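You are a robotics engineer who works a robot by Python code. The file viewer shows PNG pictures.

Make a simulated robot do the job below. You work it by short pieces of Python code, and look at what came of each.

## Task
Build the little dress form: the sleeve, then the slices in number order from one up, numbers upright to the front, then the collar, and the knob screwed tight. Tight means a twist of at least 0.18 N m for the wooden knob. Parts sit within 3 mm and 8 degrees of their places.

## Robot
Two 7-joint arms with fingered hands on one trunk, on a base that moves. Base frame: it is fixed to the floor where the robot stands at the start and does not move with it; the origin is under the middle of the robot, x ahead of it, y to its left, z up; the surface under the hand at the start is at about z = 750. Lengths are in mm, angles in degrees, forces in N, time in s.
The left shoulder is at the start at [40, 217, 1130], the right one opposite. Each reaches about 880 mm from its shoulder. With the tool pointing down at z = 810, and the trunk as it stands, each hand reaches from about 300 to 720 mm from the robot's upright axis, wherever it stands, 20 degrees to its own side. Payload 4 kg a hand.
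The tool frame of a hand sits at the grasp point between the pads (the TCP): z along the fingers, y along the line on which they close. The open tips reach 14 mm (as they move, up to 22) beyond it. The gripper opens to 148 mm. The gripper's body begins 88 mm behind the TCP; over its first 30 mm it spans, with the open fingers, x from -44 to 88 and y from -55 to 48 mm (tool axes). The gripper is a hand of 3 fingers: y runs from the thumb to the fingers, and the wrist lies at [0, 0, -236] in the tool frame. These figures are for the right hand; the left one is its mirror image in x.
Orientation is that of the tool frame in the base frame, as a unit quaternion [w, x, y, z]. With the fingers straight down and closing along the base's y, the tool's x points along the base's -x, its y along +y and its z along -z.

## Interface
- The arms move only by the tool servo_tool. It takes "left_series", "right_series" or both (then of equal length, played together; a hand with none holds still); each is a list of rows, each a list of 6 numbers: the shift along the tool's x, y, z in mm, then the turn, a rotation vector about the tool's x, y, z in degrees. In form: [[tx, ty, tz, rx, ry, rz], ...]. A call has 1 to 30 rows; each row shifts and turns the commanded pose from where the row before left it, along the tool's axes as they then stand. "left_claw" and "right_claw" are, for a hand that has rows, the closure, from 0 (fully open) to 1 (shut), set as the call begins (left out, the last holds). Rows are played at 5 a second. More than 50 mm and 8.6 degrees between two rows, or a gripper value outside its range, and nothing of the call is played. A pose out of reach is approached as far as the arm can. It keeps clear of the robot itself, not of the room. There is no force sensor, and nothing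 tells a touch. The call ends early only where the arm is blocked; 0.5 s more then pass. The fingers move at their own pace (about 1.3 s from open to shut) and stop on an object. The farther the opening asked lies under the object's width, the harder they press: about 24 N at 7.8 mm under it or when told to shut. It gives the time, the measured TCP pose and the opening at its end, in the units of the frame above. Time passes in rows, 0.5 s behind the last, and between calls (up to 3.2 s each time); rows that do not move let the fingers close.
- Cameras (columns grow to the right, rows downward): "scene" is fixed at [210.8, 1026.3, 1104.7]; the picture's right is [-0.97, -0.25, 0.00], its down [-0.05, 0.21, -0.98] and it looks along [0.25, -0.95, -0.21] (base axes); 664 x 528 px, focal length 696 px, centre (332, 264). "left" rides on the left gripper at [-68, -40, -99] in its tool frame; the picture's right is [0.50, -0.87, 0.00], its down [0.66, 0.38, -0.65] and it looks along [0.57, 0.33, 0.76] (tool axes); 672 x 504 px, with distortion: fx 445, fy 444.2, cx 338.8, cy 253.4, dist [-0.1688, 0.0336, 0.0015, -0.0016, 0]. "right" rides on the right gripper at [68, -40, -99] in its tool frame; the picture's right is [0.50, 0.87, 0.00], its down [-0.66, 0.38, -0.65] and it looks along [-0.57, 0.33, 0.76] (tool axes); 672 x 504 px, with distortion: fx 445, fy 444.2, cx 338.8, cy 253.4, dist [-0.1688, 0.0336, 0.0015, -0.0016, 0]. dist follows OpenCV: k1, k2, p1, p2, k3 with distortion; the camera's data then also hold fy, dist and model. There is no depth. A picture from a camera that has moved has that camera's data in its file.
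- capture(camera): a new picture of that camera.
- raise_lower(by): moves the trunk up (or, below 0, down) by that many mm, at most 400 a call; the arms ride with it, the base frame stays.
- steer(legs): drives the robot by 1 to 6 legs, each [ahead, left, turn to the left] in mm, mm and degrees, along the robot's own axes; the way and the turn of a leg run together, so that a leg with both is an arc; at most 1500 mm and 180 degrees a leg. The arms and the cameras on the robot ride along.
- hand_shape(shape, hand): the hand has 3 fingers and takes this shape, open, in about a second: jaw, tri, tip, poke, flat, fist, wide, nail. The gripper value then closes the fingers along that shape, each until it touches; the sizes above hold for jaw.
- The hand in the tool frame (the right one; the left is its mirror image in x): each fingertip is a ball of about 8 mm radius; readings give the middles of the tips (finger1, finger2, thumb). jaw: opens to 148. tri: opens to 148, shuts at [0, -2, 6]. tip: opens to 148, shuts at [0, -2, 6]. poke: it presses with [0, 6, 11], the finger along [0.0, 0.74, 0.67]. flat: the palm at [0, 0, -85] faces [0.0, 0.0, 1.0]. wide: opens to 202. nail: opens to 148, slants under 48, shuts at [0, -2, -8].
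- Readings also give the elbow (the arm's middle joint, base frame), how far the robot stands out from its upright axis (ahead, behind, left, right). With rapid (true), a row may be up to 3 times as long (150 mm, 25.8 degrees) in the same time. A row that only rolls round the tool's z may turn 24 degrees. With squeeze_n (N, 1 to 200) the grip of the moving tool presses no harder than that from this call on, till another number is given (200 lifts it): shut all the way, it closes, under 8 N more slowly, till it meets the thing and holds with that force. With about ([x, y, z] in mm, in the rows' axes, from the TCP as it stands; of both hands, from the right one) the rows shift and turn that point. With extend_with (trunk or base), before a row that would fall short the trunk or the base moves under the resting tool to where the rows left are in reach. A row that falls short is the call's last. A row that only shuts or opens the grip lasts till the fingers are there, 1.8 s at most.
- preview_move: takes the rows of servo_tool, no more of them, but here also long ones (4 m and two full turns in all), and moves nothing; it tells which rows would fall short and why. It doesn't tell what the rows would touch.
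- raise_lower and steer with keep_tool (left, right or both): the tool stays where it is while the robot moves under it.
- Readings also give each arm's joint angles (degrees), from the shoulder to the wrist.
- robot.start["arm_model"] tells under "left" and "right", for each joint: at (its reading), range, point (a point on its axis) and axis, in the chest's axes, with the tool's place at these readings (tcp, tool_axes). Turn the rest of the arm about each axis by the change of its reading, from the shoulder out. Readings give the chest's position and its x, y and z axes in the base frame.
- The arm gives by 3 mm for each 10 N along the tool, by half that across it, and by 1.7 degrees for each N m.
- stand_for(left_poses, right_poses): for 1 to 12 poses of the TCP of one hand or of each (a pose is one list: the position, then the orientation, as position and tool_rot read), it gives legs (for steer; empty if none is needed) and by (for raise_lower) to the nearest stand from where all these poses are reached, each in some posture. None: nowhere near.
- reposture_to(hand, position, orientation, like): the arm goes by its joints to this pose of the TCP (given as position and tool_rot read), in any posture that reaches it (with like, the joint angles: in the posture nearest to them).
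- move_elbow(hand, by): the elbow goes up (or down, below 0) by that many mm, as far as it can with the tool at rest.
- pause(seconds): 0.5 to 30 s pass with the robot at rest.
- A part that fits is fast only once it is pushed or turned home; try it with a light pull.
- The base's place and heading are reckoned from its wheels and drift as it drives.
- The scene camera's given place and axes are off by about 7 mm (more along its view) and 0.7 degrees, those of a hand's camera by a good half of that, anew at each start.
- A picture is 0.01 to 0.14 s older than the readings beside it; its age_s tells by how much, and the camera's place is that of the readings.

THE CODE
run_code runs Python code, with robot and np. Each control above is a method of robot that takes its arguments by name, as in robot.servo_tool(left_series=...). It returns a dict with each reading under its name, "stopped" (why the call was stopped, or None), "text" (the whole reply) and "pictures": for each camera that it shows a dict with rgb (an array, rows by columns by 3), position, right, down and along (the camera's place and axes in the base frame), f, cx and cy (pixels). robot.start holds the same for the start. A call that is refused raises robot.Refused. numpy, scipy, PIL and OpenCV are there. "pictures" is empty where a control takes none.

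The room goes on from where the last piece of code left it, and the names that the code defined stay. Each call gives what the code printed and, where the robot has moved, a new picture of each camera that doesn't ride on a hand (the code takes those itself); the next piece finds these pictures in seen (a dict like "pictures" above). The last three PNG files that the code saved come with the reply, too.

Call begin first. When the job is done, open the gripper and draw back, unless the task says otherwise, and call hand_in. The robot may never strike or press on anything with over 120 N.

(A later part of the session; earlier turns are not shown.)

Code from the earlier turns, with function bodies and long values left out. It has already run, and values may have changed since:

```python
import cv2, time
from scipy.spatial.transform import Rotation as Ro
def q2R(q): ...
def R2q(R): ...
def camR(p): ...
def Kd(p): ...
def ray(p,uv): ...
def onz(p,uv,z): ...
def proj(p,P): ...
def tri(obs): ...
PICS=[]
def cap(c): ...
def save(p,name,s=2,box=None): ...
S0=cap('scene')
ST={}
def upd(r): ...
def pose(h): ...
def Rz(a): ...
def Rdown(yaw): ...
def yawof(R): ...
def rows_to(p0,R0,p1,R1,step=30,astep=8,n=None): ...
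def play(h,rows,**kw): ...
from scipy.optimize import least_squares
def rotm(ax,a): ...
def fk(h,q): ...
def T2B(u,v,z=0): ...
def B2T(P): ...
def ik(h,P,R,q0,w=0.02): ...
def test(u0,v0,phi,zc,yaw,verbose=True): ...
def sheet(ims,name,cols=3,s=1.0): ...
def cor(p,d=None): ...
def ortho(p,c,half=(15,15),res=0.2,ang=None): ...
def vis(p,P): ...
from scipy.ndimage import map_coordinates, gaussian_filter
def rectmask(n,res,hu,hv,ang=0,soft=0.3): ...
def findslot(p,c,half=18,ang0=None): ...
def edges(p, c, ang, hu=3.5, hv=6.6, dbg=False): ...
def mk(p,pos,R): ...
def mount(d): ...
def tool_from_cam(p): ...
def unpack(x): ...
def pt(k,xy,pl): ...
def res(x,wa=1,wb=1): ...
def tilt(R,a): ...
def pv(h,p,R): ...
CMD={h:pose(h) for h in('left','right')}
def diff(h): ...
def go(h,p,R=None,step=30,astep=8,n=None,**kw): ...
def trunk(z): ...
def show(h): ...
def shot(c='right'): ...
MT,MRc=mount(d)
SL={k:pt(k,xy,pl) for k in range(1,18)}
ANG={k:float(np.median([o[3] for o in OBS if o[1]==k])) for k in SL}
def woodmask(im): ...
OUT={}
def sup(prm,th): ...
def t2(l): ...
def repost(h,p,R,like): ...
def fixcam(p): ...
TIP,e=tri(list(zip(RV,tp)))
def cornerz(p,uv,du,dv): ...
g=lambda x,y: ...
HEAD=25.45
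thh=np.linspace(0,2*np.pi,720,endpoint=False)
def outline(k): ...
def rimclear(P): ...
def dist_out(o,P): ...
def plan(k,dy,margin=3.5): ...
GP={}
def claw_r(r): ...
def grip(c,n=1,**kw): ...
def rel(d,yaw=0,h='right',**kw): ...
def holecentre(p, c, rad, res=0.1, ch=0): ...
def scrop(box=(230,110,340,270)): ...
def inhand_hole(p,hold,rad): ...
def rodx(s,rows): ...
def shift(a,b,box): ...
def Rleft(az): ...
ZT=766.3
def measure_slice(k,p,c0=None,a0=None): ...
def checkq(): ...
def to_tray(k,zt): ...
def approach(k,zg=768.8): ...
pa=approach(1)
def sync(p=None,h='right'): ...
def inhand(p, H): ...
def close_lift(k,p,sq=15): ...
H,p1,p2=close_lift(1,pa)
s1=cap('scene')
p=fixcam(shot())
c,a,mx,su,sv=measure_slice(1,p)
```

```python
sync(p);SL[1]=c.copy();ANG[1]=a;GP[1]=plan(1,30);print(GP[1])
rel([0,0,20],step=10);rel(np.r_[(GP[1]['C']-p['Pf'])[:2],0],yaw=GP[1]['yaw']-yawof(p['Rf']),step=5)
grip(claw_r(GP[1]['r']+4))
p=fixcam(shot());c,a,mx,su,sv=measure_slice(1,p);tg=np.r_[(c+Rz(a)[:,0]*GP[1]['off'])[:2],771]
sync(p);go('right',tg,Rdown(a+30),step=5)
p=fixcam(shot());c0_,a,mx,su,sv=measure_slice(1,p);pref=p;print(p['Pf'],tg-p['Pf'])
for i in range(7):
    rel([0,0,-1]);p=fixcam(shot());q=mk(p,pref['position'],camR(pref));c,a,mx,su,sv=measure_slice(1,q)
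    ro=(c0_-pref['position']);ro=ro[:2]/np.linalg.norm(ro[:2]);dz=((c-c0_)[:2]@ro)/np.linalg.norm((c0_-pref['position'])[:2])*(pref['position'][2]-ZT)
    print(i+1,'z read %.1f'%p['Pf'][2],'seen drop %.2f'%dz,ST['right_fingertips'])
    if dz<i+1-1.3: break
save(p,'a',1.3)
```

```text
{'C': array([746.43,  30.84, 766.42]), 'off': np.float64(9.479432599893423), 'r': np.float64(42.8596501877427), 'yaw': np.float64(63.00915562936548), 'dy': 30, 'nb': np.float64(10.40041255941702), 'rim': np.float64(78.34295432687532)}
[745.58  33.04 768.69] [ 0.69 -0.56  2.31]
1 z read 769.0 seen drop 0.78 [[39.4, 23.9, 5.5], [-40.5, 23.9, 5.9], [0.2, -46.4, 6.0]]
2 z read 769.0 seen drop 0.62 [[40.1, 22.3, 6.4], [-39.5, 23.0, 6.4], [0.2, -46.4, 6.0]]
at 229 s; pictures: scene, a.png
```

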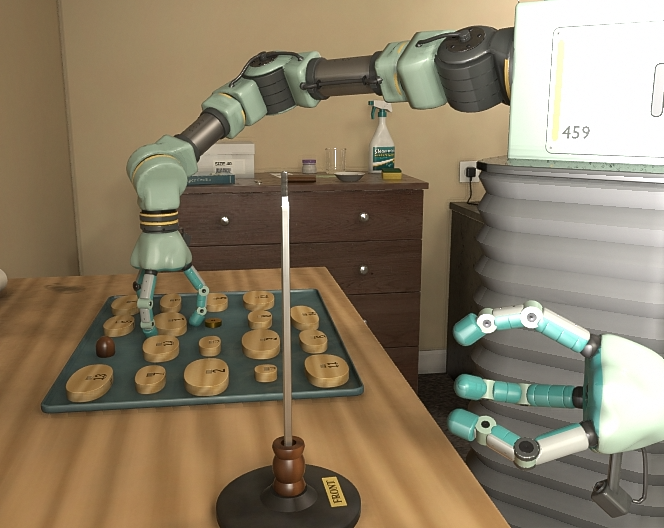

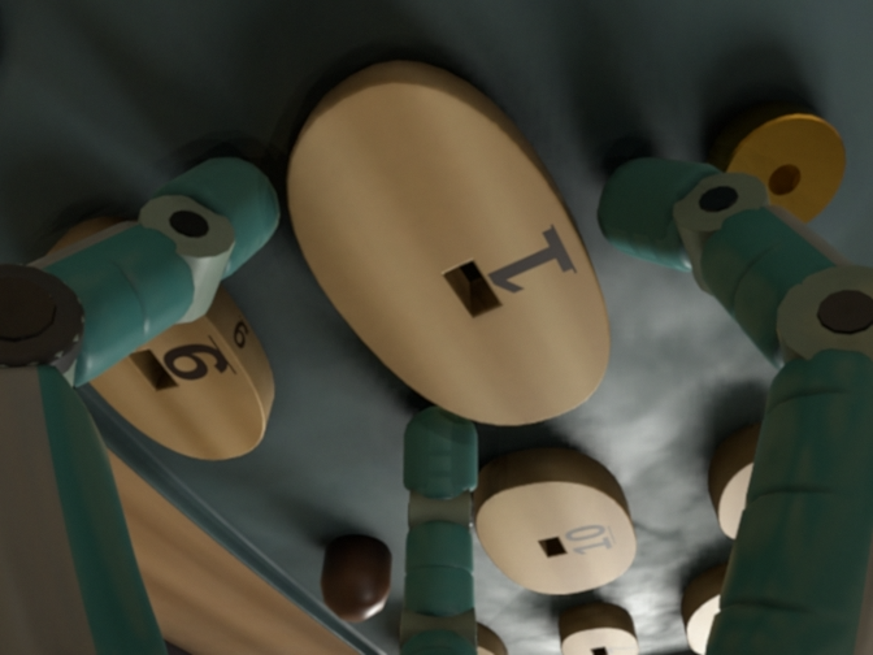

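```python
def hp(p,s1=1.0,s2=6):
    g=np.log(p['rgb'][...,0].astype(float)+12);return gaussian_filter(g,s1)-gaussian_filter(g,s2)
def fingermask(p):
    im=p['rgb'].astype(float);m=((im[...,1]>im[...,0]*1.35)&(im[...,1]>im[...,2]*0.95)).astype(np.uint8)
    return cv2.dilate(m,np.ones((15,15),np.uint8))>0
def relpose(pa,pb,c,ang,prm,grow=1.5,x0=None,tiltw=0.0):
    # motion of the slice (top face) in the camera between pictures a and b; expressed in a's base axes about c
    uu,vv=np.meshgrid(np.arange(-40,40,0.6),np.arange(-60,60,0.6),indexing='ij');cu,a,b,n=prm
    m=(abs((uu-cu)/(b+grow))**n+abs(vv/(a+grow))**n)<1
    X=np.c_[uu[m],vv[m],np.zeros(m.sum())]@Rz(ang).T
    uv=proj(pa,X+c);ok=(uv[:,0]>4)&(uv[:,0]<667)&(uv[:,1]>4)&(uv[:,1]<499);X=X[ok];uv=uv[ok]
    fm=fingermask(pa)|fingermask(pb);ok=~fm[uv[:,1].round().astype(int),uv[:,0].round().astype(int)];X=X[ok];uv=uv[ok]
    x=np.zeros(6) if x0 is None else x0
    for s1,s2 in((4,14),(2,8),(1,4)):
        A=map_coordinates(hp(pa,s1,s2),uv.T[::-1],order=1);B=hp(pb,s1,s2)
        def f(x):
            u=proj(pa,X@Ro.from_rotvec(x[3:],degrees=True).as_matrix().T+c+x[:3]);return np.r_[map_coordinates(B,u.T[::-1],order=1,mode='nearest')-A,tiltw*x[3:5]]
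        s_=least_squares(f,x+1e-3,loss='cauchy',f_scale=0.03,diff_step=None,x_scale=1.0,max_nfev=25,jac=lambda x:np.array([(f(x+e*0.05)-f(x-e*0.05))/0.1 for e in np.eye(6)]).T);x=s_.x
    return x
c,a,mx,su,sv=measure_slice(1,pref)
print('so far',relpose(pref,p,c,a,OUT[1],tiltw=10))
for i in range(2):
    rel([0,0,-1]);p=fixcam(shot());print('z read %.1f'%p['Pf'][2],relpose(pref,p,c,a,OUT[1],tiltw=10),ST['right_fingertips'])
for i in range(3):
    rel([0,0,2]);p=fixcam(shot());print('up z read %.1f'%p['Pf'][2],relpose(pref,p,c,a,OUT[1],tiltw=10),ST['right_fingertips'])
```

```text
so far [ 0.3   0.33  0.21 -0.07 -0.    0.03]
z read 770.1 [ 0.2   0.6   0.05  0.   -0.22  0.09] [[40.1, 22.3, 6.4], [-39.8, 23.6, 6.2], [0.2, -46.4, 6.0]]
z read 769.2 [ 0.03  0.22  0.04 -0.29 -0.12 -0.01] [[41.7, 23.0, 6.6], [-39.8, 23.6, 6.2], [0.2, -46.4, 6.0]]
up z read 769.2 [-0.34 -0.25 -0.35  0.06 -0.08  0.07] [[41.7, 23.0, 6.6], [-41.3, 24.0, 5.7], [0.2, -46.4, 6.0]]
up z read 770.1 [-0.62  0.42 -0.95  0.    0.   -0.01] [[40.8, 23.6, 5.4], [-41.3, 24.0, 5.7], [0.2, -46.4, 6.0]]
up z read 772.0 [-0.92 -0.03 -2.38 -0.    0.    0.02] [[40.8, 23.6, 5.4], [-41.3, 24.0, 5.7], [0.2, -46.4, 6.0]]
at 236 s; pictures: scene
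```

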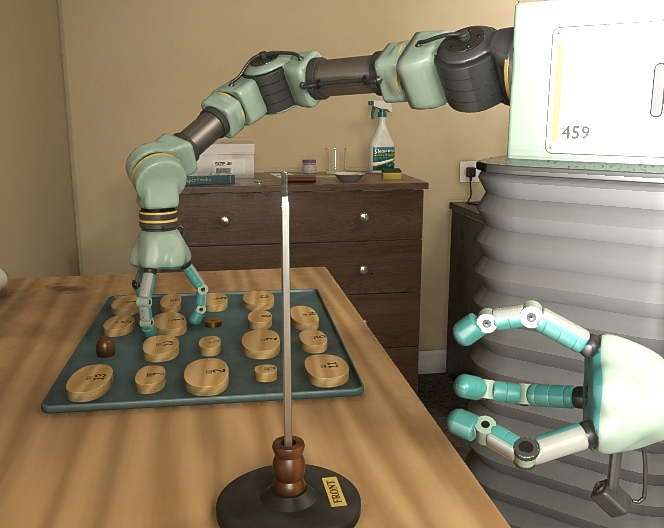

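```python
rel([-0.6,0,-2.2]);p0=fixcam(shot());c,a,mx,su,sv=measure_slice(1,p0);print(p0['Pf'],np.r_[(c+Rz(a)[:,0]*GP[1]['off'])[:2],769.5]-p0['Pf'],relpose(pref,p0,c,a,OUT[1],tiltw=10))
grip(claw_r(GP[1]['r']-2.5),squeeze_n=8);p1=fixcam(shot());print(ST['right_finger_gap'],np.hypot(*np.array(ST['right_fingertips'])[:,:2].T),ST['right_fingertips']);x1=relpose(p0,p1,c,a,OUT[1]);print(x1)
rel([0,0,10],step=5);rel([0,0,30],step=15);p2=fixcam(shot());print(ST['right_finger_gap'],np.hypot(*np.array(ST['right_fingertips'])[:,:2].T),ST['right_fingertips']);x2=relpose(p0,p2,c,a,OUT[1],x0=x1);print(x2)
sheet([p1,p2],'a',2,1)
```

```text
[745.72  32.24 768.75] [ 1.04 -1.82  0.75] [ 0.03  0.26 -0.11  0.   -0.   -0.02]
66.3 [41.85 40.73 40.7 ] [[36.2, 21.0, 5.8], [-35.2, 20.5, 5.7], [0.1, -40.7, 5.9]]
[ 0.32 -0.24 -0.06 -0.05  0.14 -3.01]
64.1 [41.07 40.04 39.41] [[36.2, 19.4, 5.7], [-34.8, 19.8, 5.8], [-0.8, -39.4, 6.0]]
[ 0.87 -1.11 -0.63  0.64  1.12 -3.63]
at 242 s; pictures: scene, a.png
```

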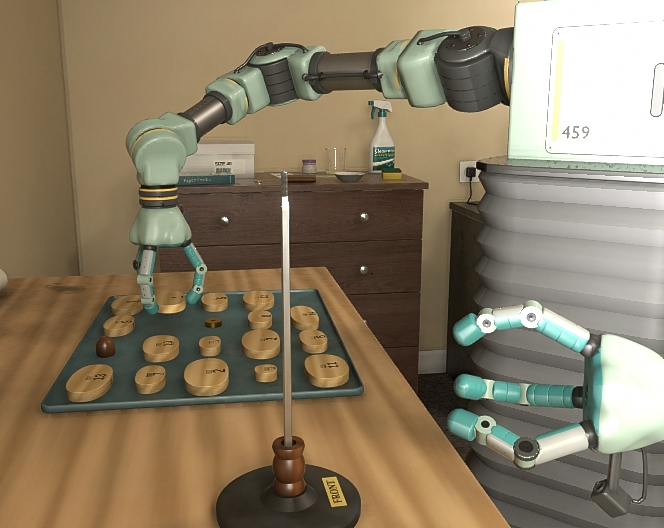

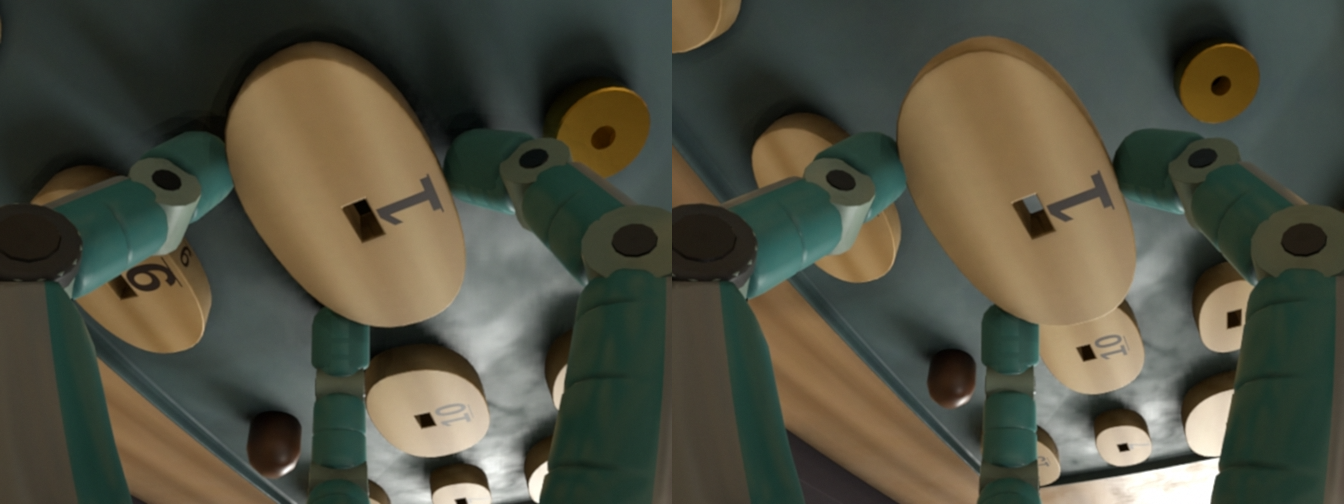

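```python
for i in range(2):
    upd(robot.pause(seconds=4));p3=fixcam(shot());x2=relpose(p0,p3,c,a,OUT[1],x0=x2);print(x2,ST['right_finger_gap'])
show('right')
```

```text
[ 0.95 -0.66 -0.39 -0.64  0.84 -4.07] 64.9
[ 1.1  -0.9  -0.78  0.47  0.72 -3.83] 64.2
right T [ 693.4 -272.8  808.1] yaw 62.9 dif [-1.27  0.32 -2.7   0.06 -0.1   0.09] gap 64.2 q [  52   94  -77   92 -110   76   73] chest z 1161.7
at 251 s; pictures: scene
```

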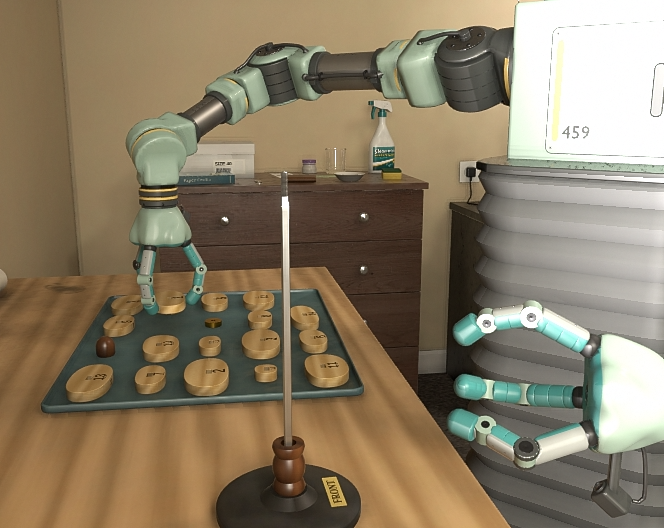

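```python
def Hfrom(p0,c,a,x):
    return dict(pos=p0['Rf'].T@(c+x[:3]-p0['Pf']),dy=yawof(p0['Rf'])-a-x[5])
H=inhand(p3,Hfrom(p0,c,a,x2));print(H)
def hover_target(H,gap,thick=13):
    R=Rdown(HEAD+H['dy']);return TIP+[0,0,gap+thick]-R@H['pos'],R
def to_rod(H,gap=12):
    sync();P=CMD['right'][0];u,v,z=B2T(P)
    go('right',T2B(np.clip(u,560,720),v,900),step=25) if (u<560 or u>720) else go('right',np.r_[P[:2],900],step=25)
    go('right',T2B(630,min(v,-60),965),step=25)
    if ST['right_joint angles'][0]<75:
        q=ST['right_joint angles'];upd(robot.move_elbow(hand='right',by=-60));print('  elbow',np.round(q),np.round(ST['right_joint angles']))
    trunk(1315);sync()
    tg,R=hover_target(H,gap)
    t=pv('right',np.r_[tg[:2],1115],R)
    if not t.startswith('every'): print(t);raise RuntimeError('reach')
    go('right',T2B(590,130,1118),R,step=30);checkq()
    p=fixcam(shot());sync(p);go('right',np.r_[tg[:2],1112],R,step=25)
    p=fixcam(shot());sync(p);H=inhand(p,H);tg,R=hover_target(H,gap);go('right',tg,R,step=8)
    p=fixcam(shot());H=inhand(p,H);tg,R=hover_target(H,gap);print('  hover err',tg-p['Pf'],'yaw %.2f'%(yawof(R)-yawof(p['Rf'])),H['pos'],'%.2f'%H['dy'])
    return H,p
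H,p=to_rod(H);show('right');show('left')
pl_=cap('left');s=cap('scene')
save(p,'a',1.5);save(pl_['rgb'][::-1,::-1][340:504,190:480],'b',4);save(s,'c',6,(220,110,350,220))
```

```text
{'pos': array([9.69, 1.61, 3.11]), 'dy': np.float64(35.5906963557664), 'mx': 0.9198159575462341, 'su': np.float64(7.320427062128352), 'sv': np.float64(13.666457022073391)}
  elbow [  56.  108.  -58.  111. -114.  103.   69.] [  91.  104.  -81.  111. -129.  123.   60.]
  hover err [-0.32  0.78 -1.17] yaw 0.43 [9.39 1.78 3.11] 36.50
right T [ 557.2  272.8 1085.5] yaw 61.5 dif [ 0.69 -1.7   0.6  -0.06  0.1  -0.26] gap 65.0 q [  88   23  -84   74 -131  115  110] chest z 1318.5
left T [ 405.5  337.1 1055.3] yaw 179.1 dif [ 1.87  0.39 -3.69 -0.3   0.    0.08] gap 59.4 q [ 27  30 -38  95 -74  41  35] chest z 1318.5
at 267 s; pictures: scene, a.png, b.png, c.png
```

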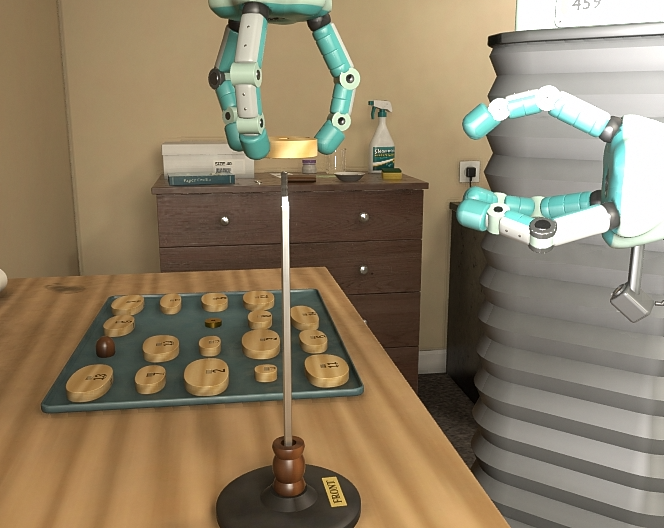

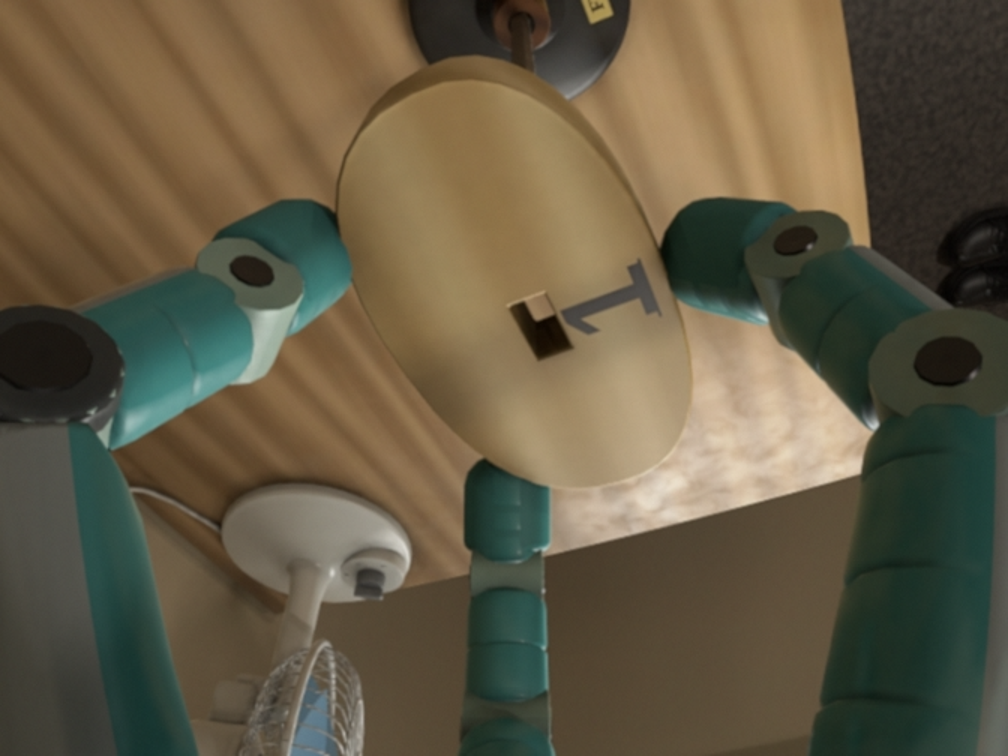

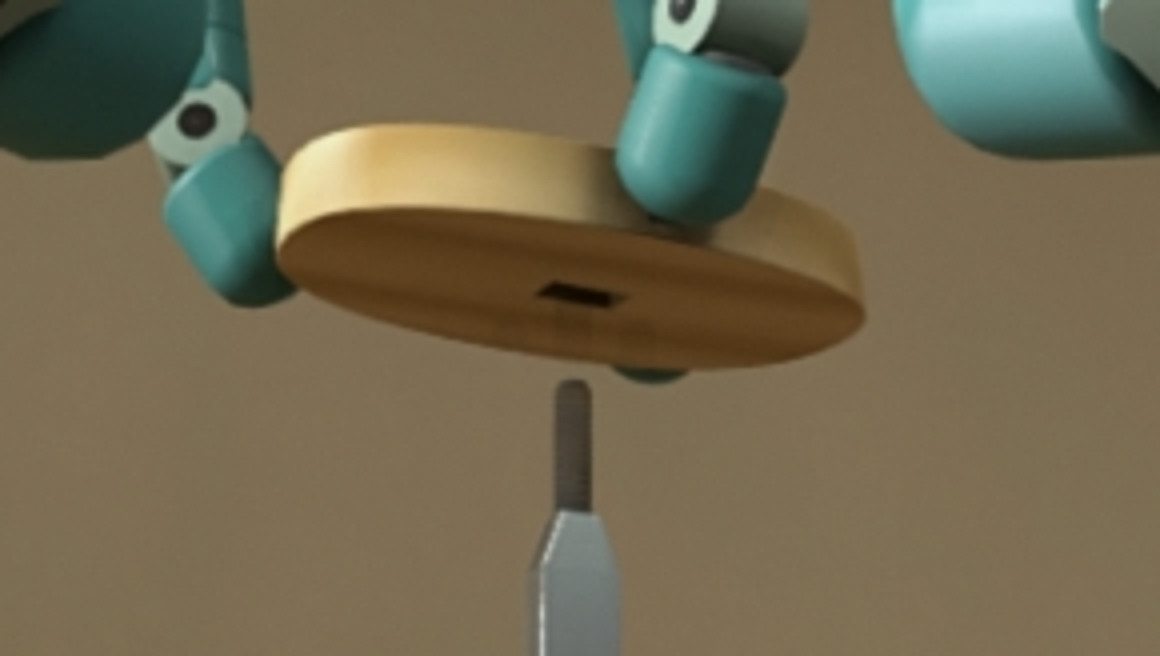

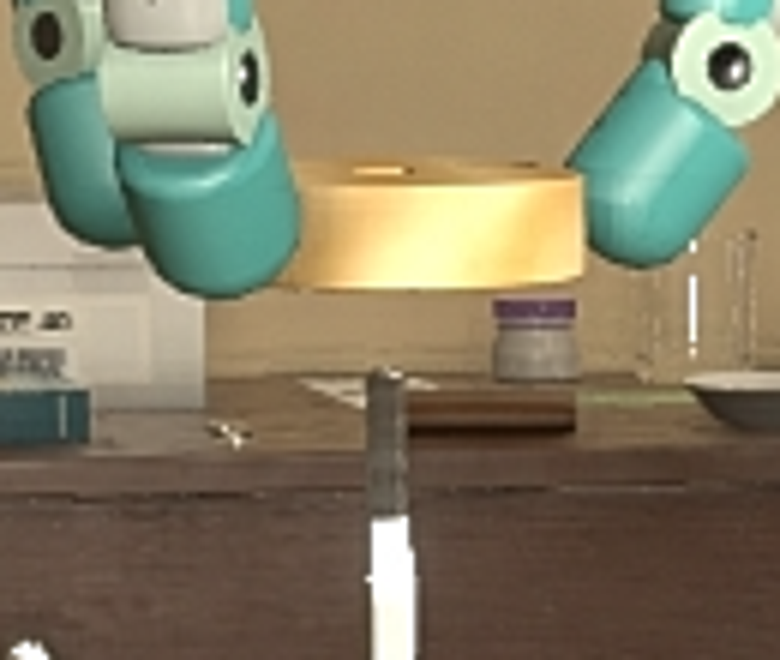

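```python
def billboard(p,c,hl,z0,z1,res=0.1):
    d=(c-p['position'])*[1,1,0];d/=np.linalg.norm(d);n=np.array([d[1],-d[0],0])  # n: to the right as seen upright
    L=np.arange(-hl,hl+res/2,res);Z=np.arange(z1,z0-res/2,-res);ll,zz=np.meshgrid(L,Z)
    P=c+ll[...,None]*n+zz[...,None]*np.array([0,0,1.]);uv=proj(p,P.reshape(-1,3)).reshape(ll.shape+(2,)).astype(np.float32)
    return cv2.remap(p['rgb'],uv[...,0],uv[...,1],cv2.INTER_CUBIC).astype(float),L,Z,n,d
def tobb(p,c,P):
    d=(c-p['position'])*[1,1,0];d/=np.linalg.norm(d);n=np.array([d[1],-d[0],0])
    v=np.atleast_2d(P)-p['position'];t=((c-p['position'])@d)/(v@d);Q=p['position']+v*t[:,None]-c
    return np.c_[Q@n,Q[:,2]]
def peak(g,X,lo,hi):
    m=(X>=min(lo,hi))&(X<=max(lo,hi));i=np.where(m)[0];j=i[np.argmax(g[i])];k=np.arange(max(j-8,0),min(j+9,len(g)))
    w=np.clip(g[k]-0.6*g[j],0,None);return (w*X[k]).sum()/max(w.sum(),1e-9),g[j]
def left_stud(p):
    # stud axis (lateral) and height of the bar's shoulder, in billboard coordinates about TIP
    im,L,Z,n,d=billboard(p,TIP,20,-34,14);b=im[...,2]-0.6*im[...,0]
    pr=im[(Z<-7)&(Z>-14)][...,0].mean(0);g=np.gradient(gaussian_filter(pr,3))
    t=np.interp(L-3,L,-g)+np.interp(L+3,L,g);l0=L[np.argmax(t*(abs(L)<12))]
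    a,_=peak(-g,L,l0-4,l0-2);c,_=peak(g,L,l0+2,l0+4);l=(a+c)/2
    pr=b[:,abs(L-l-0.5)<1.5].mean(1);zs,_=peak(np.gradient(gaussian_filter(pr,3)),Z,-28,-12)
    pr=im[:,abs(L-l)<1.2][...,0].mean(1);zt,_=peak(-np.gradient(gaussian_filter(pr,3)),Z,zs+17,zs+24)
    return l,zs,zt,c-a
print(left_stud(pl_),left_stud(PICS[[i for i,q in enumerate(PICS) if q['cam']=='left'][-2]]))
def left_slot(p,slotb,ang):
    # match the slot's underside; slotb: predicted centre
    im,L,Z,n,d=billboard(p,TIP,25,-15,35)
    cs=np.array([[3.65,6.8,0],[3.65,-6.8,0],[-3.65,-6.8,0],[-3.65,6.8,0]])@Rz(ang).T+slotb
    q=tobb(p,TIP,cs);c=tobb(p,TIP,slotb)[0];W,Hh=100,32
    t=np.zeros((2*Hh+1,2*W+1),np.float32);cv2.fillPoly(t,[np.round(np.c_[W+(q[:,0]-c[0])*10,Hh-(q[:,1]-c[1])*10]*16).astype(np.int32)],1,cv2.LINE_8,4);t=1-cv2.GaussianBlur(t,(0,0),3)
    m=cv2.matchTemplate(im[...,0].astype(np.float32),t,cv2.TM_CCOEFF_NORMED);LL=L[W:-W];ZZ=Z[Hh:-Hh]
    m=m*(abs(LL-c[0])<8)[None]*(abs(ZZ-c[1])<8)[:,None];_,mx,_,loc=cv2.minMaxLoc(m.astype(np.float32))
    return LL[loc[0]],ZZ[loc[1]],mx,c,n,im
def scene_meas(s,k,slotb,ang):
    im,L,Z,n,d=billboard(s,TIP,60,-60,40);g0=im.mean(2)
    pr=g0[(Z<-32)&(Z>-48)].mean(0);g=np.gradient(gaussian_filter(pr,3));l0=L[np.argmax(gaussian_filter(pr,20)*(abs(L)<15))]
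    a,_=peak(g,L,l0-5,l0-1);c,_=peak(-g,L,l0+1,l0+5);face=tobb(s,TIP,TIP+Rz(HEAD)@[0,6,-40])[0,0];lrod=(a+c)/2-face
    pr=g0[:,abs(L-lrod-0.5)<1.5].mean(1);zs,_=peak(np.gradient(gaussian_filter(pr,3)),Z,-28,-12)
    o=np.c_[sup(OUT[k],thh),np.zeros(720)]@Rz(ang).T+slotb;q=tobb(s,TIP,o);out=[]
    for sg in(1,-1):
        i=np.argmax(sg*q[:,0]);le=q[i,0]+lrod;z=q[i,1]+zs+19.5
        pr=im[(Z>z+1.5)&(Z<z+6)][...,0].mean(0);e,st=peak(-sg*np.gradient(gaussian_filter(pr,3)),L,le-3,le+3);out.append((e-le,st*10))
    return lrod,zs,c-a,out,n,im
slotb=p['Pf']+p['Rf']@H['pos']-[0,0,13];ang=yawof(p['Rf'])-H['dy'];print(slotb-TIP)
l,z,mx,c_,n,im=left_slot(pl_,slotb,ang);print(l,z,mx,c_,n)
lrod,zs,w,out,n2,im2=scene_meas(s,1,slotb,ang);print(lrod,zs,w,out,n2,(slotb-TIP)@n2)
save(im.astype(np.uint8),'a',1);save(im2.astype(np.uint8),'b',0.7)
```

```text
(np.float64(-0.842631736689969), np.float64(-19.42662315708175), np.float64(-0.5804681369049212), np.float64(5.258597759985796)) (np.float64(-0.4957138017598852), np.float64(-17.688550129871143), np.float64(1.2486213528965016), np.float64(5.231469964526394))
[ 0.26 -0.74 13.18]
0.2000000000003581 11.999999999999673 0.9230605959892273 [ 0.73 13.09] [-0.02 -1.    0.  ]
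-5.694323905139666 -21.881603230141323 5.87869514401127 [(np.float64(1.0473097530278288), np.float64(68.39850967993982)), (np.float64(-0.31049640605633044), np.float64(10.221155659886705))] [-0.95 -0.31  0.  ] -0.016618969922777286
at 267 s; pictures: a.png, b.png
```

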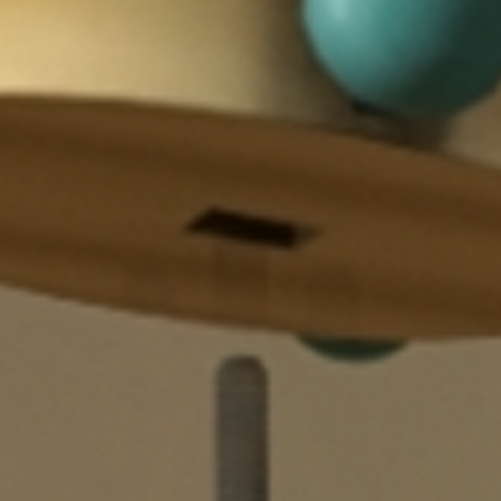

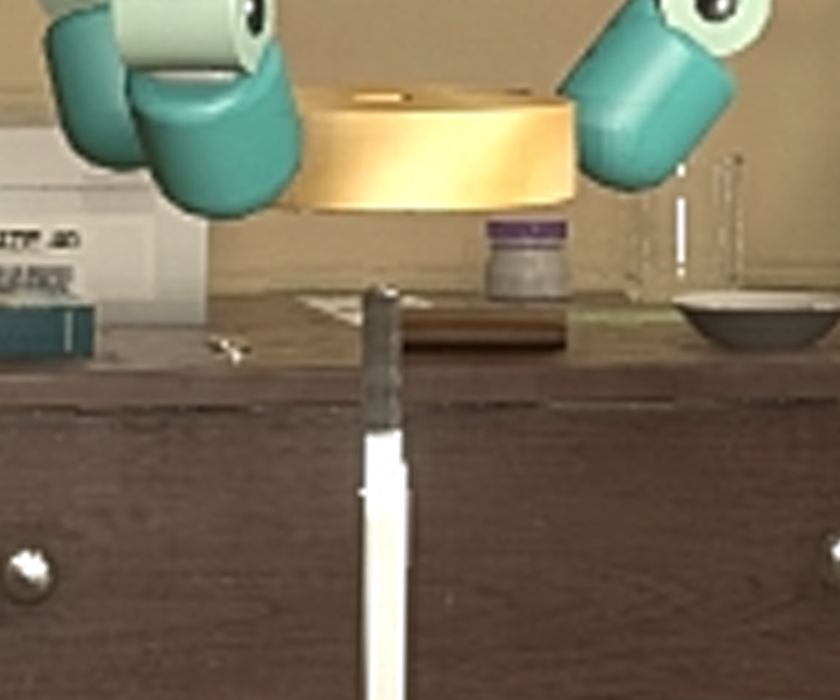

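```python
FB=0.8
def measure_all(k,H,dbg=None):
    p=fixcam(shot());H=inhand(p,H);pl_=cap('left');s=cap('scene')
    slotb=p['Pf']+p['Rf']@H['pos']-[0,0,13];ang=yawof(p['Rf'])-H['dy'];e0=slotb-TIP
    ls,zs,zt,w=left_stud(pl_);l,z,mx,c_,n1,im=left_slot(pl_,slotb,ang)
    lrod,zs2,w2,out,n2,im2=scene_meas(s,k,slotb,ang)
    m=dict(p=p,H=H,e0=e0,ang=ang,l1=l-ls,n1=n1,mx=mx,gapL=z-zs-19.0,l2f=e0@n2+out[0][0]-FB,l2b=e0@n2+out[1][0],n2=n2,out=out,im=im,im2=im2,lrod=lrod,ls=ls,pl=pl_,s=s)
    print('  read',e0,'yaw %.1f'%(ang-HEAD),'| left lat %.2f (read %.2f) mx %.2f gap %.1f'%(m['l1'],e0@n1,mx,m['gapL']),'| scene front %.2f (%.0f) back %.2f (%.0f) (read %.2f) rod %.2f'%(m['l2f'],out[0][1],m['l2b'],out[1][1],e0@n2,lrod),'| hand',H['pos'][:2],'%.1f'%H['dy'])
    return m
def view(ms,name='a'):
    ims=[]
    for m in ms: ims+=[cv2.resize(m['im'].astype(np.uint8),(400,400)),cv2.resize(m['im2'][:700,200:900].astype(np.uint8),(400,400)),cv2.resize(m['p']['rgb'][130:290,260:420],(400,400),interpolation=cv2.INTER_CUBIC)]
    sheet(ims,name,3,1)
sync(p);rel([-0.2,1.0,-9.5],yaw=0.4,step=4)
m1=measure_all(1,H);view([m1])
```

```text
read [ 0.11 -0.12  4.46] yaw 0.4 | left lat 0.73 (read 0.12) mx 0.92 gap 3.6 | scene front 0.27 (83) back -0.60 (11) (read -0.07) rod -5.70 | hand [9.8  1.15] 36.1
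at 268 s; pictures: scene, a.png
```

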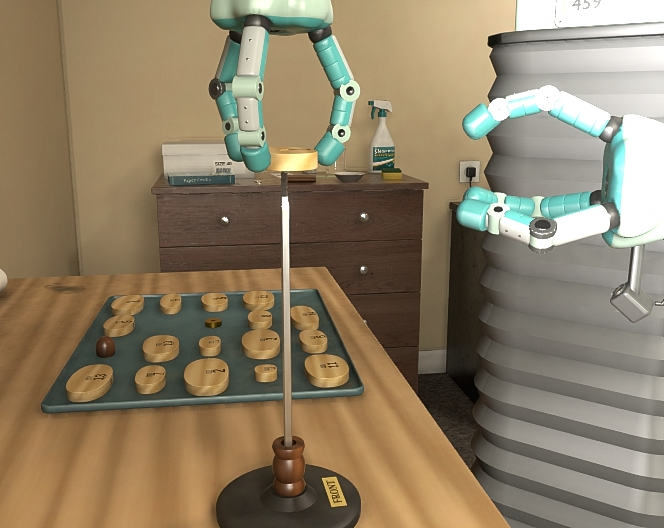

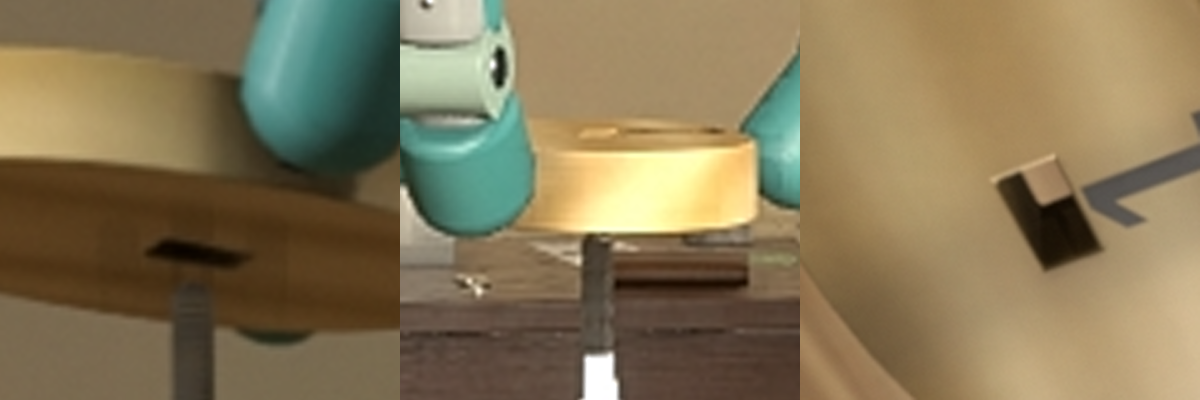

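```python
rel([0.1,0.6,-8],step=1.5)
m2=measure_all(1,m1['H']);view([m2])
```

```text
read [ 1.86 -0.5  -3.99] yaw 1.7 | left lat 0.93 (read 0.47) mx 0.84 gap -5.1 | scene front -1.46 (131) back -2.34 (10) (read -1.62) rod -5.69 | hand [9.54 1.41] 34.8
at 271 s; pictures: scene, a.png
```

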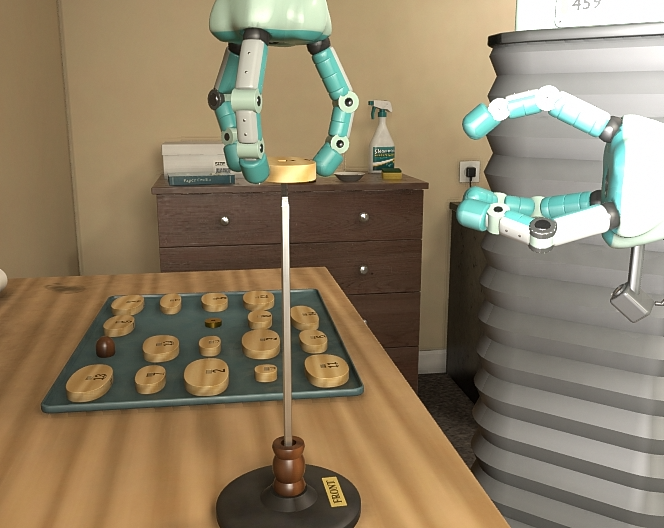

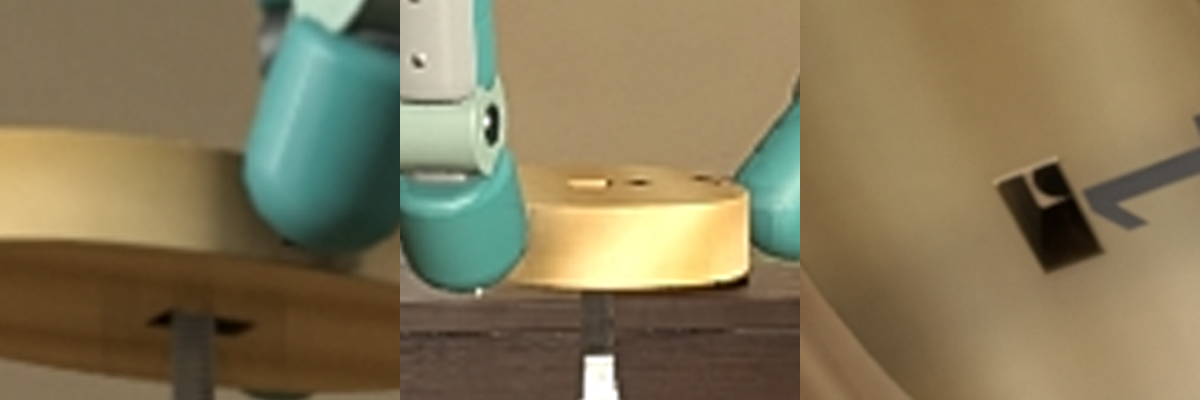

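```python
def estimate(m,wf=1.0):
    A=[[1/0.7,0],[0,1/0.7]];b=[m['e0'][0]/0.7,m['e0'][1]/0.7]
    if m['mx']>0.7 and abs(m['l1']-m['e0']@m['n1'])<3: A.append(m['n1'][:2]/0.3);b.append(m['l1']/0.3)
    if m['out'][0][1]>30 and abs(m['l2f']-m['e0']@m['n2'])<2.2: A.append(m['n2'][:2]/0.35);b.append(m['l2f']/0.35)
    return np.linalg.lstsq(np.array(A),np.array(b),rcond=None)[0]
e=estimate(m2);print(e)
rel([-e[0],-e[1],-10],yaw=-1.0,step=2)
m3=measure_all(1,m2['H']);e=estimate(m3);print(e)
view([m3])
```

```text
[ 1.83 -0.89]
  read [  0.35   1.16 -14.83] yaw 0.5 | left lat -5.77 (read -1.17) mx 0.31 gap -9.6 | scene front -0.11 (122) back -1.65 (8) (read -0.69) rod -5.68 | hand [9.77 1.62] 35.1
[-0.09  1.02]
at 273 s; pictures: scene, a.png
```

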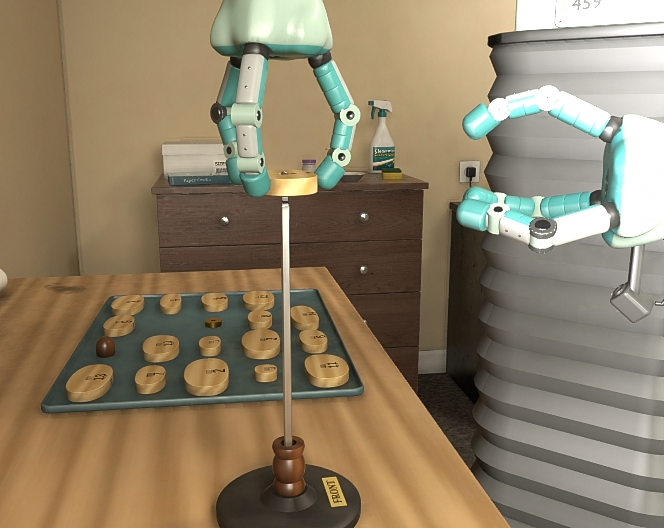

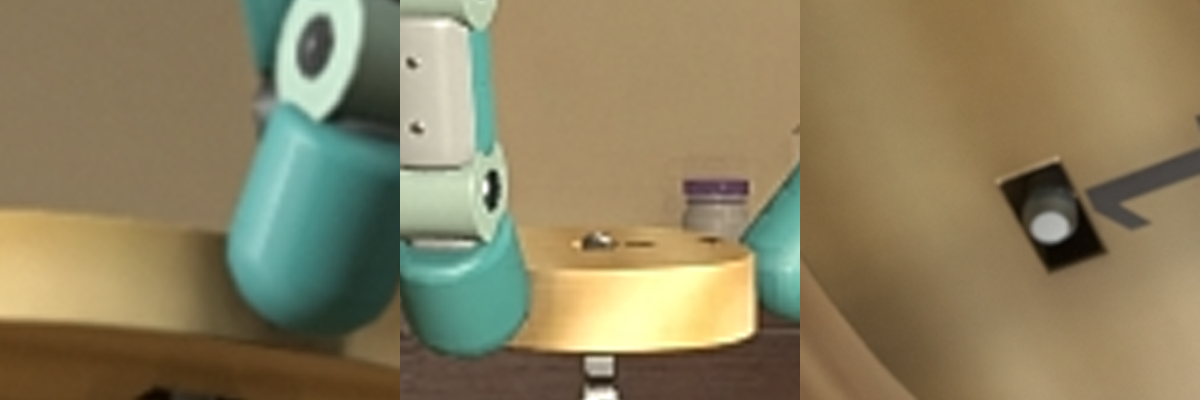

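```python
def held(k,p0,c,a,x):
    p=fixcam(shot());x=relpose(p0,p,c,a,OUT[k],x0=x);print('  z %.1f'%p['Pf'][2],'in hand',x);return p,x
p,x=held(1,p0,c,a,x2)
rel([0,-0.4,-18],yaw=-0.4,step=2);pa,x=held(1,p0,c,a,x)
ims=[pa]
if abs(x[2])<2.5 and np.hypot(x[3],x[4])<4:
    rel([0,0,-24],step=4);pb,x=held(1,p0,c,a,x);ims.append(pb)
sheet(ims,'a',2,1)
```

```text
z 1058.2 in hand [ 0.73 -0.32 -1.87  2.42  4.67 -3.13]
  z 1041.7 in hand [ 1.21 -0.62 -1.46  1.8   3.66 -3.32]
at 277 s; pictures: scene, a.png
```

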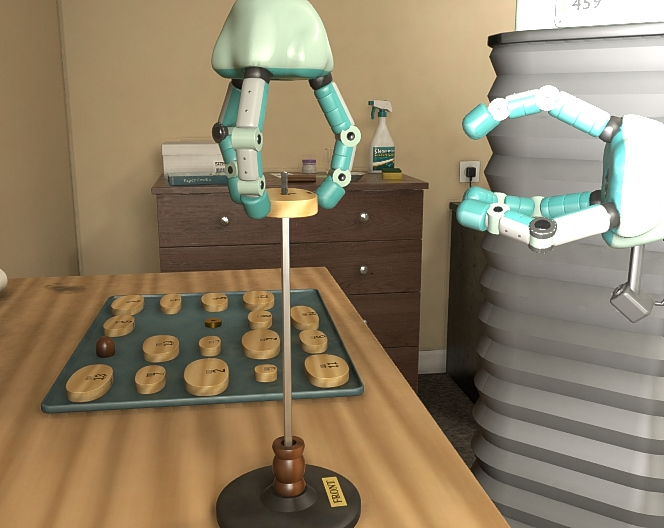

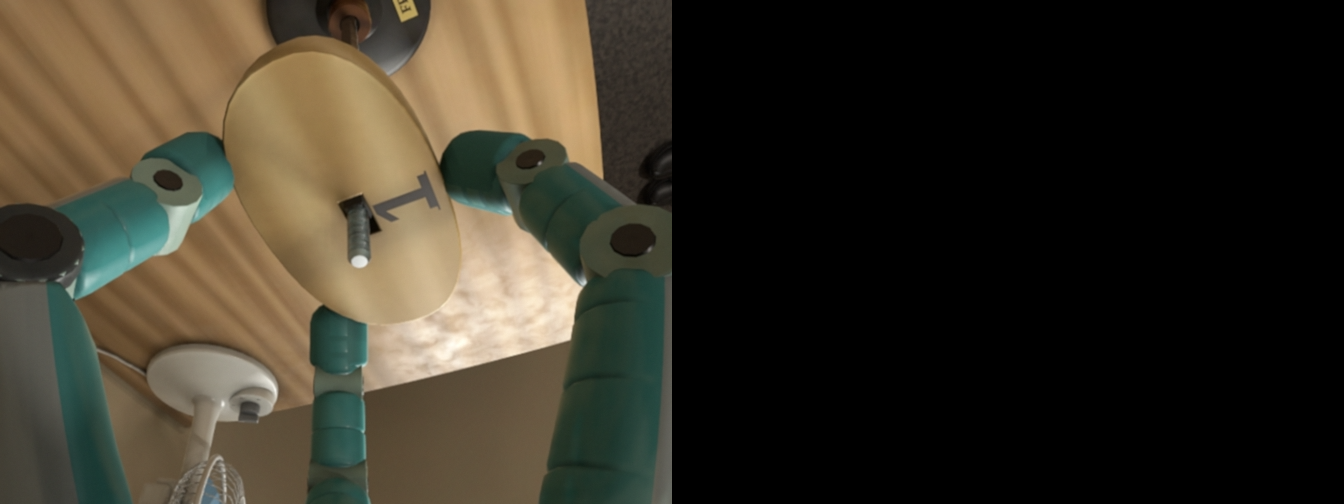

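```python
rel([0,0,-25],step=4);pb,x=held(1,p0,c,a,x)
rel([0,0,-26],step=4);pc,x=held(1,p0,c,a,x);sA=cap('scene')
grip(claw_r(GP[1]['r']+6));upd(robot.pause(seconds=0.5));pd=fixcam(shot())
sheet([pb,pc,pd],'a',3,0.7)
s=cap('scene');print(shift(S0,s,(322,474,362,515)))
```

```text
z 1016.5 in hand [ 0.27 -0.44 -3.54 -0.47 12.32 -1.45]
  z 990.2 in hand [ 1.17 -0.64 -2.29  0.39  4.8  -4.48]
[-0.29  0.41]
at 284 s; pictures: scene, a.png
```

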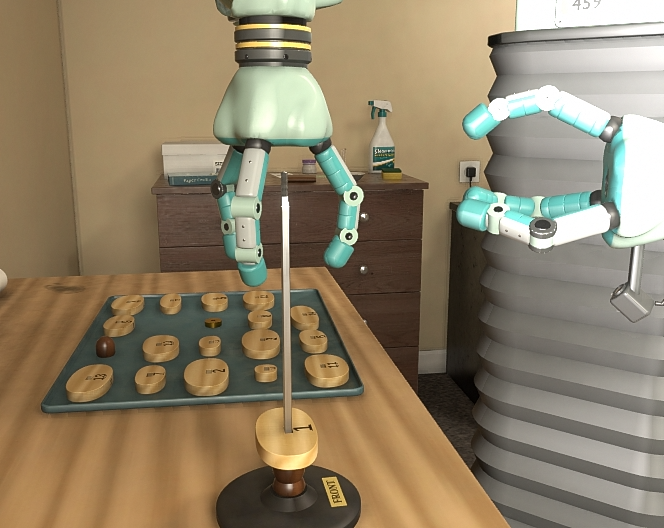

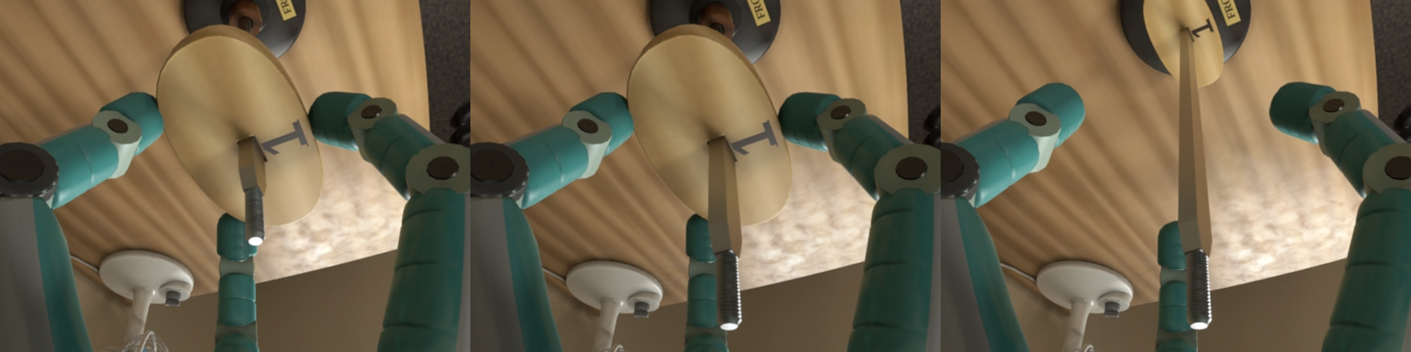

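```python
ZG=769.4
def approach(k,zg=ZG):
    g=GP[k]
    for z,st in((800,15),(778,10),(zg,3)):
        p=fixcam(shot());c,a,mx,su,sv=measure_slice(k,p)
        assert mx>0.7 and abs(a-ANG[k])<3 and np.linalg.norm((c-SL[k])[:2])<3,(mx,a,c-SL[k])
        tg=np.r_[(c+Rz(ANG[k])[:,0]*(g['off']+g.get('du',0)))[:2],z];sync(p)
        go('right',tg,Rdown(g['yaw']) if z==800 else None,step=st)
    for i in range(3):
        p=fixcam(shot());c,a,mx,su,sv=measure_slice(k,p);tg=np.r_[(c+Rz(ANG[k])[:,0]*(g['off']+g.get('du',0)))[:2],zg];e=tg-p['Pf']
        if i==2 or (np.linalg.norm(e[:2])<1.6 and e[2]>-0.9): break
        sync(p);rel([e[0],e[1],min(e[2],0.3)])
    print('  at slice: err',e,'tries',i+1);return p
def close_lift(k,p):
    c,a,mx,su,sv=measure_slice(k,p)
    H=dict(pos=p['Rf'].T@(c-p['Pf']),dy=yawof(p['Rf'])-a);H=inhand(p,H)
    grip(claw_r(GP[k]['r']-2.6),squeeze_n=8);p1=fixcam(shot());H1=inhand(p1,H)
    rel([0,0,10],step=5);rel([0,0,30],step=15);p2=fixcam(shot());H2=inhand(p2,H1)
    print('  hand: before',H['pos'],'%.1f'%H['dy'],'closed',H1['pos'][:2],'%.1f'%H1['dy'],'lifted',H2['pos'][:2],'%.1f'%H2['dy'],'mx %.2f slot %.2f %.2f'%(H2['mx'],H2['su'],H2['sv']),'r',np.hypot(*np.array(ST['right_fingertips'])[:,:2].T))
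    sync(p2);global LAST;LAST=[p1,p2]
    assert H2['mx']>0.7 and np.linalg.norm(H2['pos']-H1['pos'])<3,'slice moved in the hand'
    return H2
def digit_shift(pa,pb,H,k):
    R=Rdown(90);ang=90-H['dy'];qa=mk(pa,R@MT,R@MRc);qb=mk(pb,R@MT,R@MRc);hh=(5,6) if k>=15 else (7,9)
    c=R@H['pos']+Rz(ang)@[-5.5-hh[0],0,0]
    t=ortho(qa,c,hh,0.2,ang)[...,0].astype(np.float32);im=ortho(qb,c,(hh[0]+7,hh[1]+7),0.2,ang)[...,0].astype(np.float32)
    m=cv2.matchTemplate(im,t,cv2.TM_CCOEFF_NORMED);_,mx,_,loc=cv2.minMaxLoc(m);return np.array([35-loc[1],35-loc[0]])*0.2,mx
def thread(k,H):
    global MS;MS=[]
    m=measure_all(k,H);MS.append(m);e=estimate(m);sync(m['p'])
    gap=min(m['e0'][2],m['gapL']) if m['mx']>0.7 else m['e0'][2]-1
    rel([-e[0],-e[1],2.5-gap],yaw=HEAD-m['ang'],step=3)
    for i in range(4):
        m=measure_all(k,m['H']);e=estimate(m);eu,ev=(Rz(-HEAD)@np.r_[e,0])[:2]
        if abs(eu)<0.7 and abs(ev)<1.5: break
        rel([-e[0],-e[1],0])
    MS.append(m);ref=m;gap=min(m['e0'][2],m['gapL']) if m['mx']>0.7 else m['e0'][2]-1
    rel([-0.6*e[0],-0.6*e[1],-gap-3.5],step=1.5)
    m=measure_all(k,m['H']);MS.append(m);d,mx=digit_shift(ref['p'],m['p'],ref['H'],k);print('  in by 3.5: digit shift',d,'%.2f'%mx)
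    assert np.linalg.norm(d)<1.5,'rides up'
    e=estimate(m);rel([-e[0],-e[1],-15-m['e0'][2]],step=2)
    m=measure_all(k,ref['H']);MS.append(m);d,mx=digit_shift(ref['p'],m['p'],ref['H'],k);print('  in by 15: digit shift',d,'%.2f'%mx)
    assert np.linalg.norm(d)<1.8,'rides up'
    return ref,m
def lower_release(k,ref,m,stack):
    H=ref['H'];p=m['p'];e=p['Pf']+p['Rf']@H['pos']-[0,0,13]-TIP;zb=TIP[2]+e[2]
    zend=max(990-H['pos'][2]-13,stack+1.5);zs=[z for z in(TIP[2]-32,TIP[2]-55) if z>zend+4]+[zend]
    for i,z in enumerate(zs):
        rel([-0.6*e[0],-0.6*e[1],z-zb],step=2 if i==0 else 4)
        p=fixcam(shot());e=p['Pf']+p['Rf']@H['pos']-[0,0,13]-TIP;zb=TIP[2]+e[2];d,mx=digit_shift(ref['p'],p,H,k);print('  bottom %.1f'%zb,e[:2],'digit shift',d,'%.2f'%mx)
        assert np.linalg.norm(d)<2.2 or mx<0.6,'rides up'
    global LAST;LAST=[p]
    grip(claw_r(GP[k]['r']+6));upd(robot.pause(seconds=0.5));p=fixcam(shot());LAST.append(p);sync(p)
    go('right',np.r_[p['Pf'][:2],1100],step=25)
rel([0,0,110],step=25);sync()
to_tray(2,1180);show('right');pa=approach(2);H=close_lift(2,pa);sheet([pa]+LAST,'a',3,0.7)
```

```text
right T [636.5 -39.8 832.7] yaw 53.3 dif [ 3.36 -0.35 -2.3  -0.05  0.1   0.01] gap 82.6 q [  72   70  -87  104 -128   93  113] chest z 1179.0
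  at slice: err [ 1.07  1.07 -0.79] tries 1
  hand: before [8.   5.27 3.88] 29.6 closed [8.68 6.94] 28.3 lifted [9.   6.32] 28.6 mx 0.94 slot 7.23 13.49 r [44.44 42.89 42.4 ]
at 304 s; pictures: scene, a.png
```

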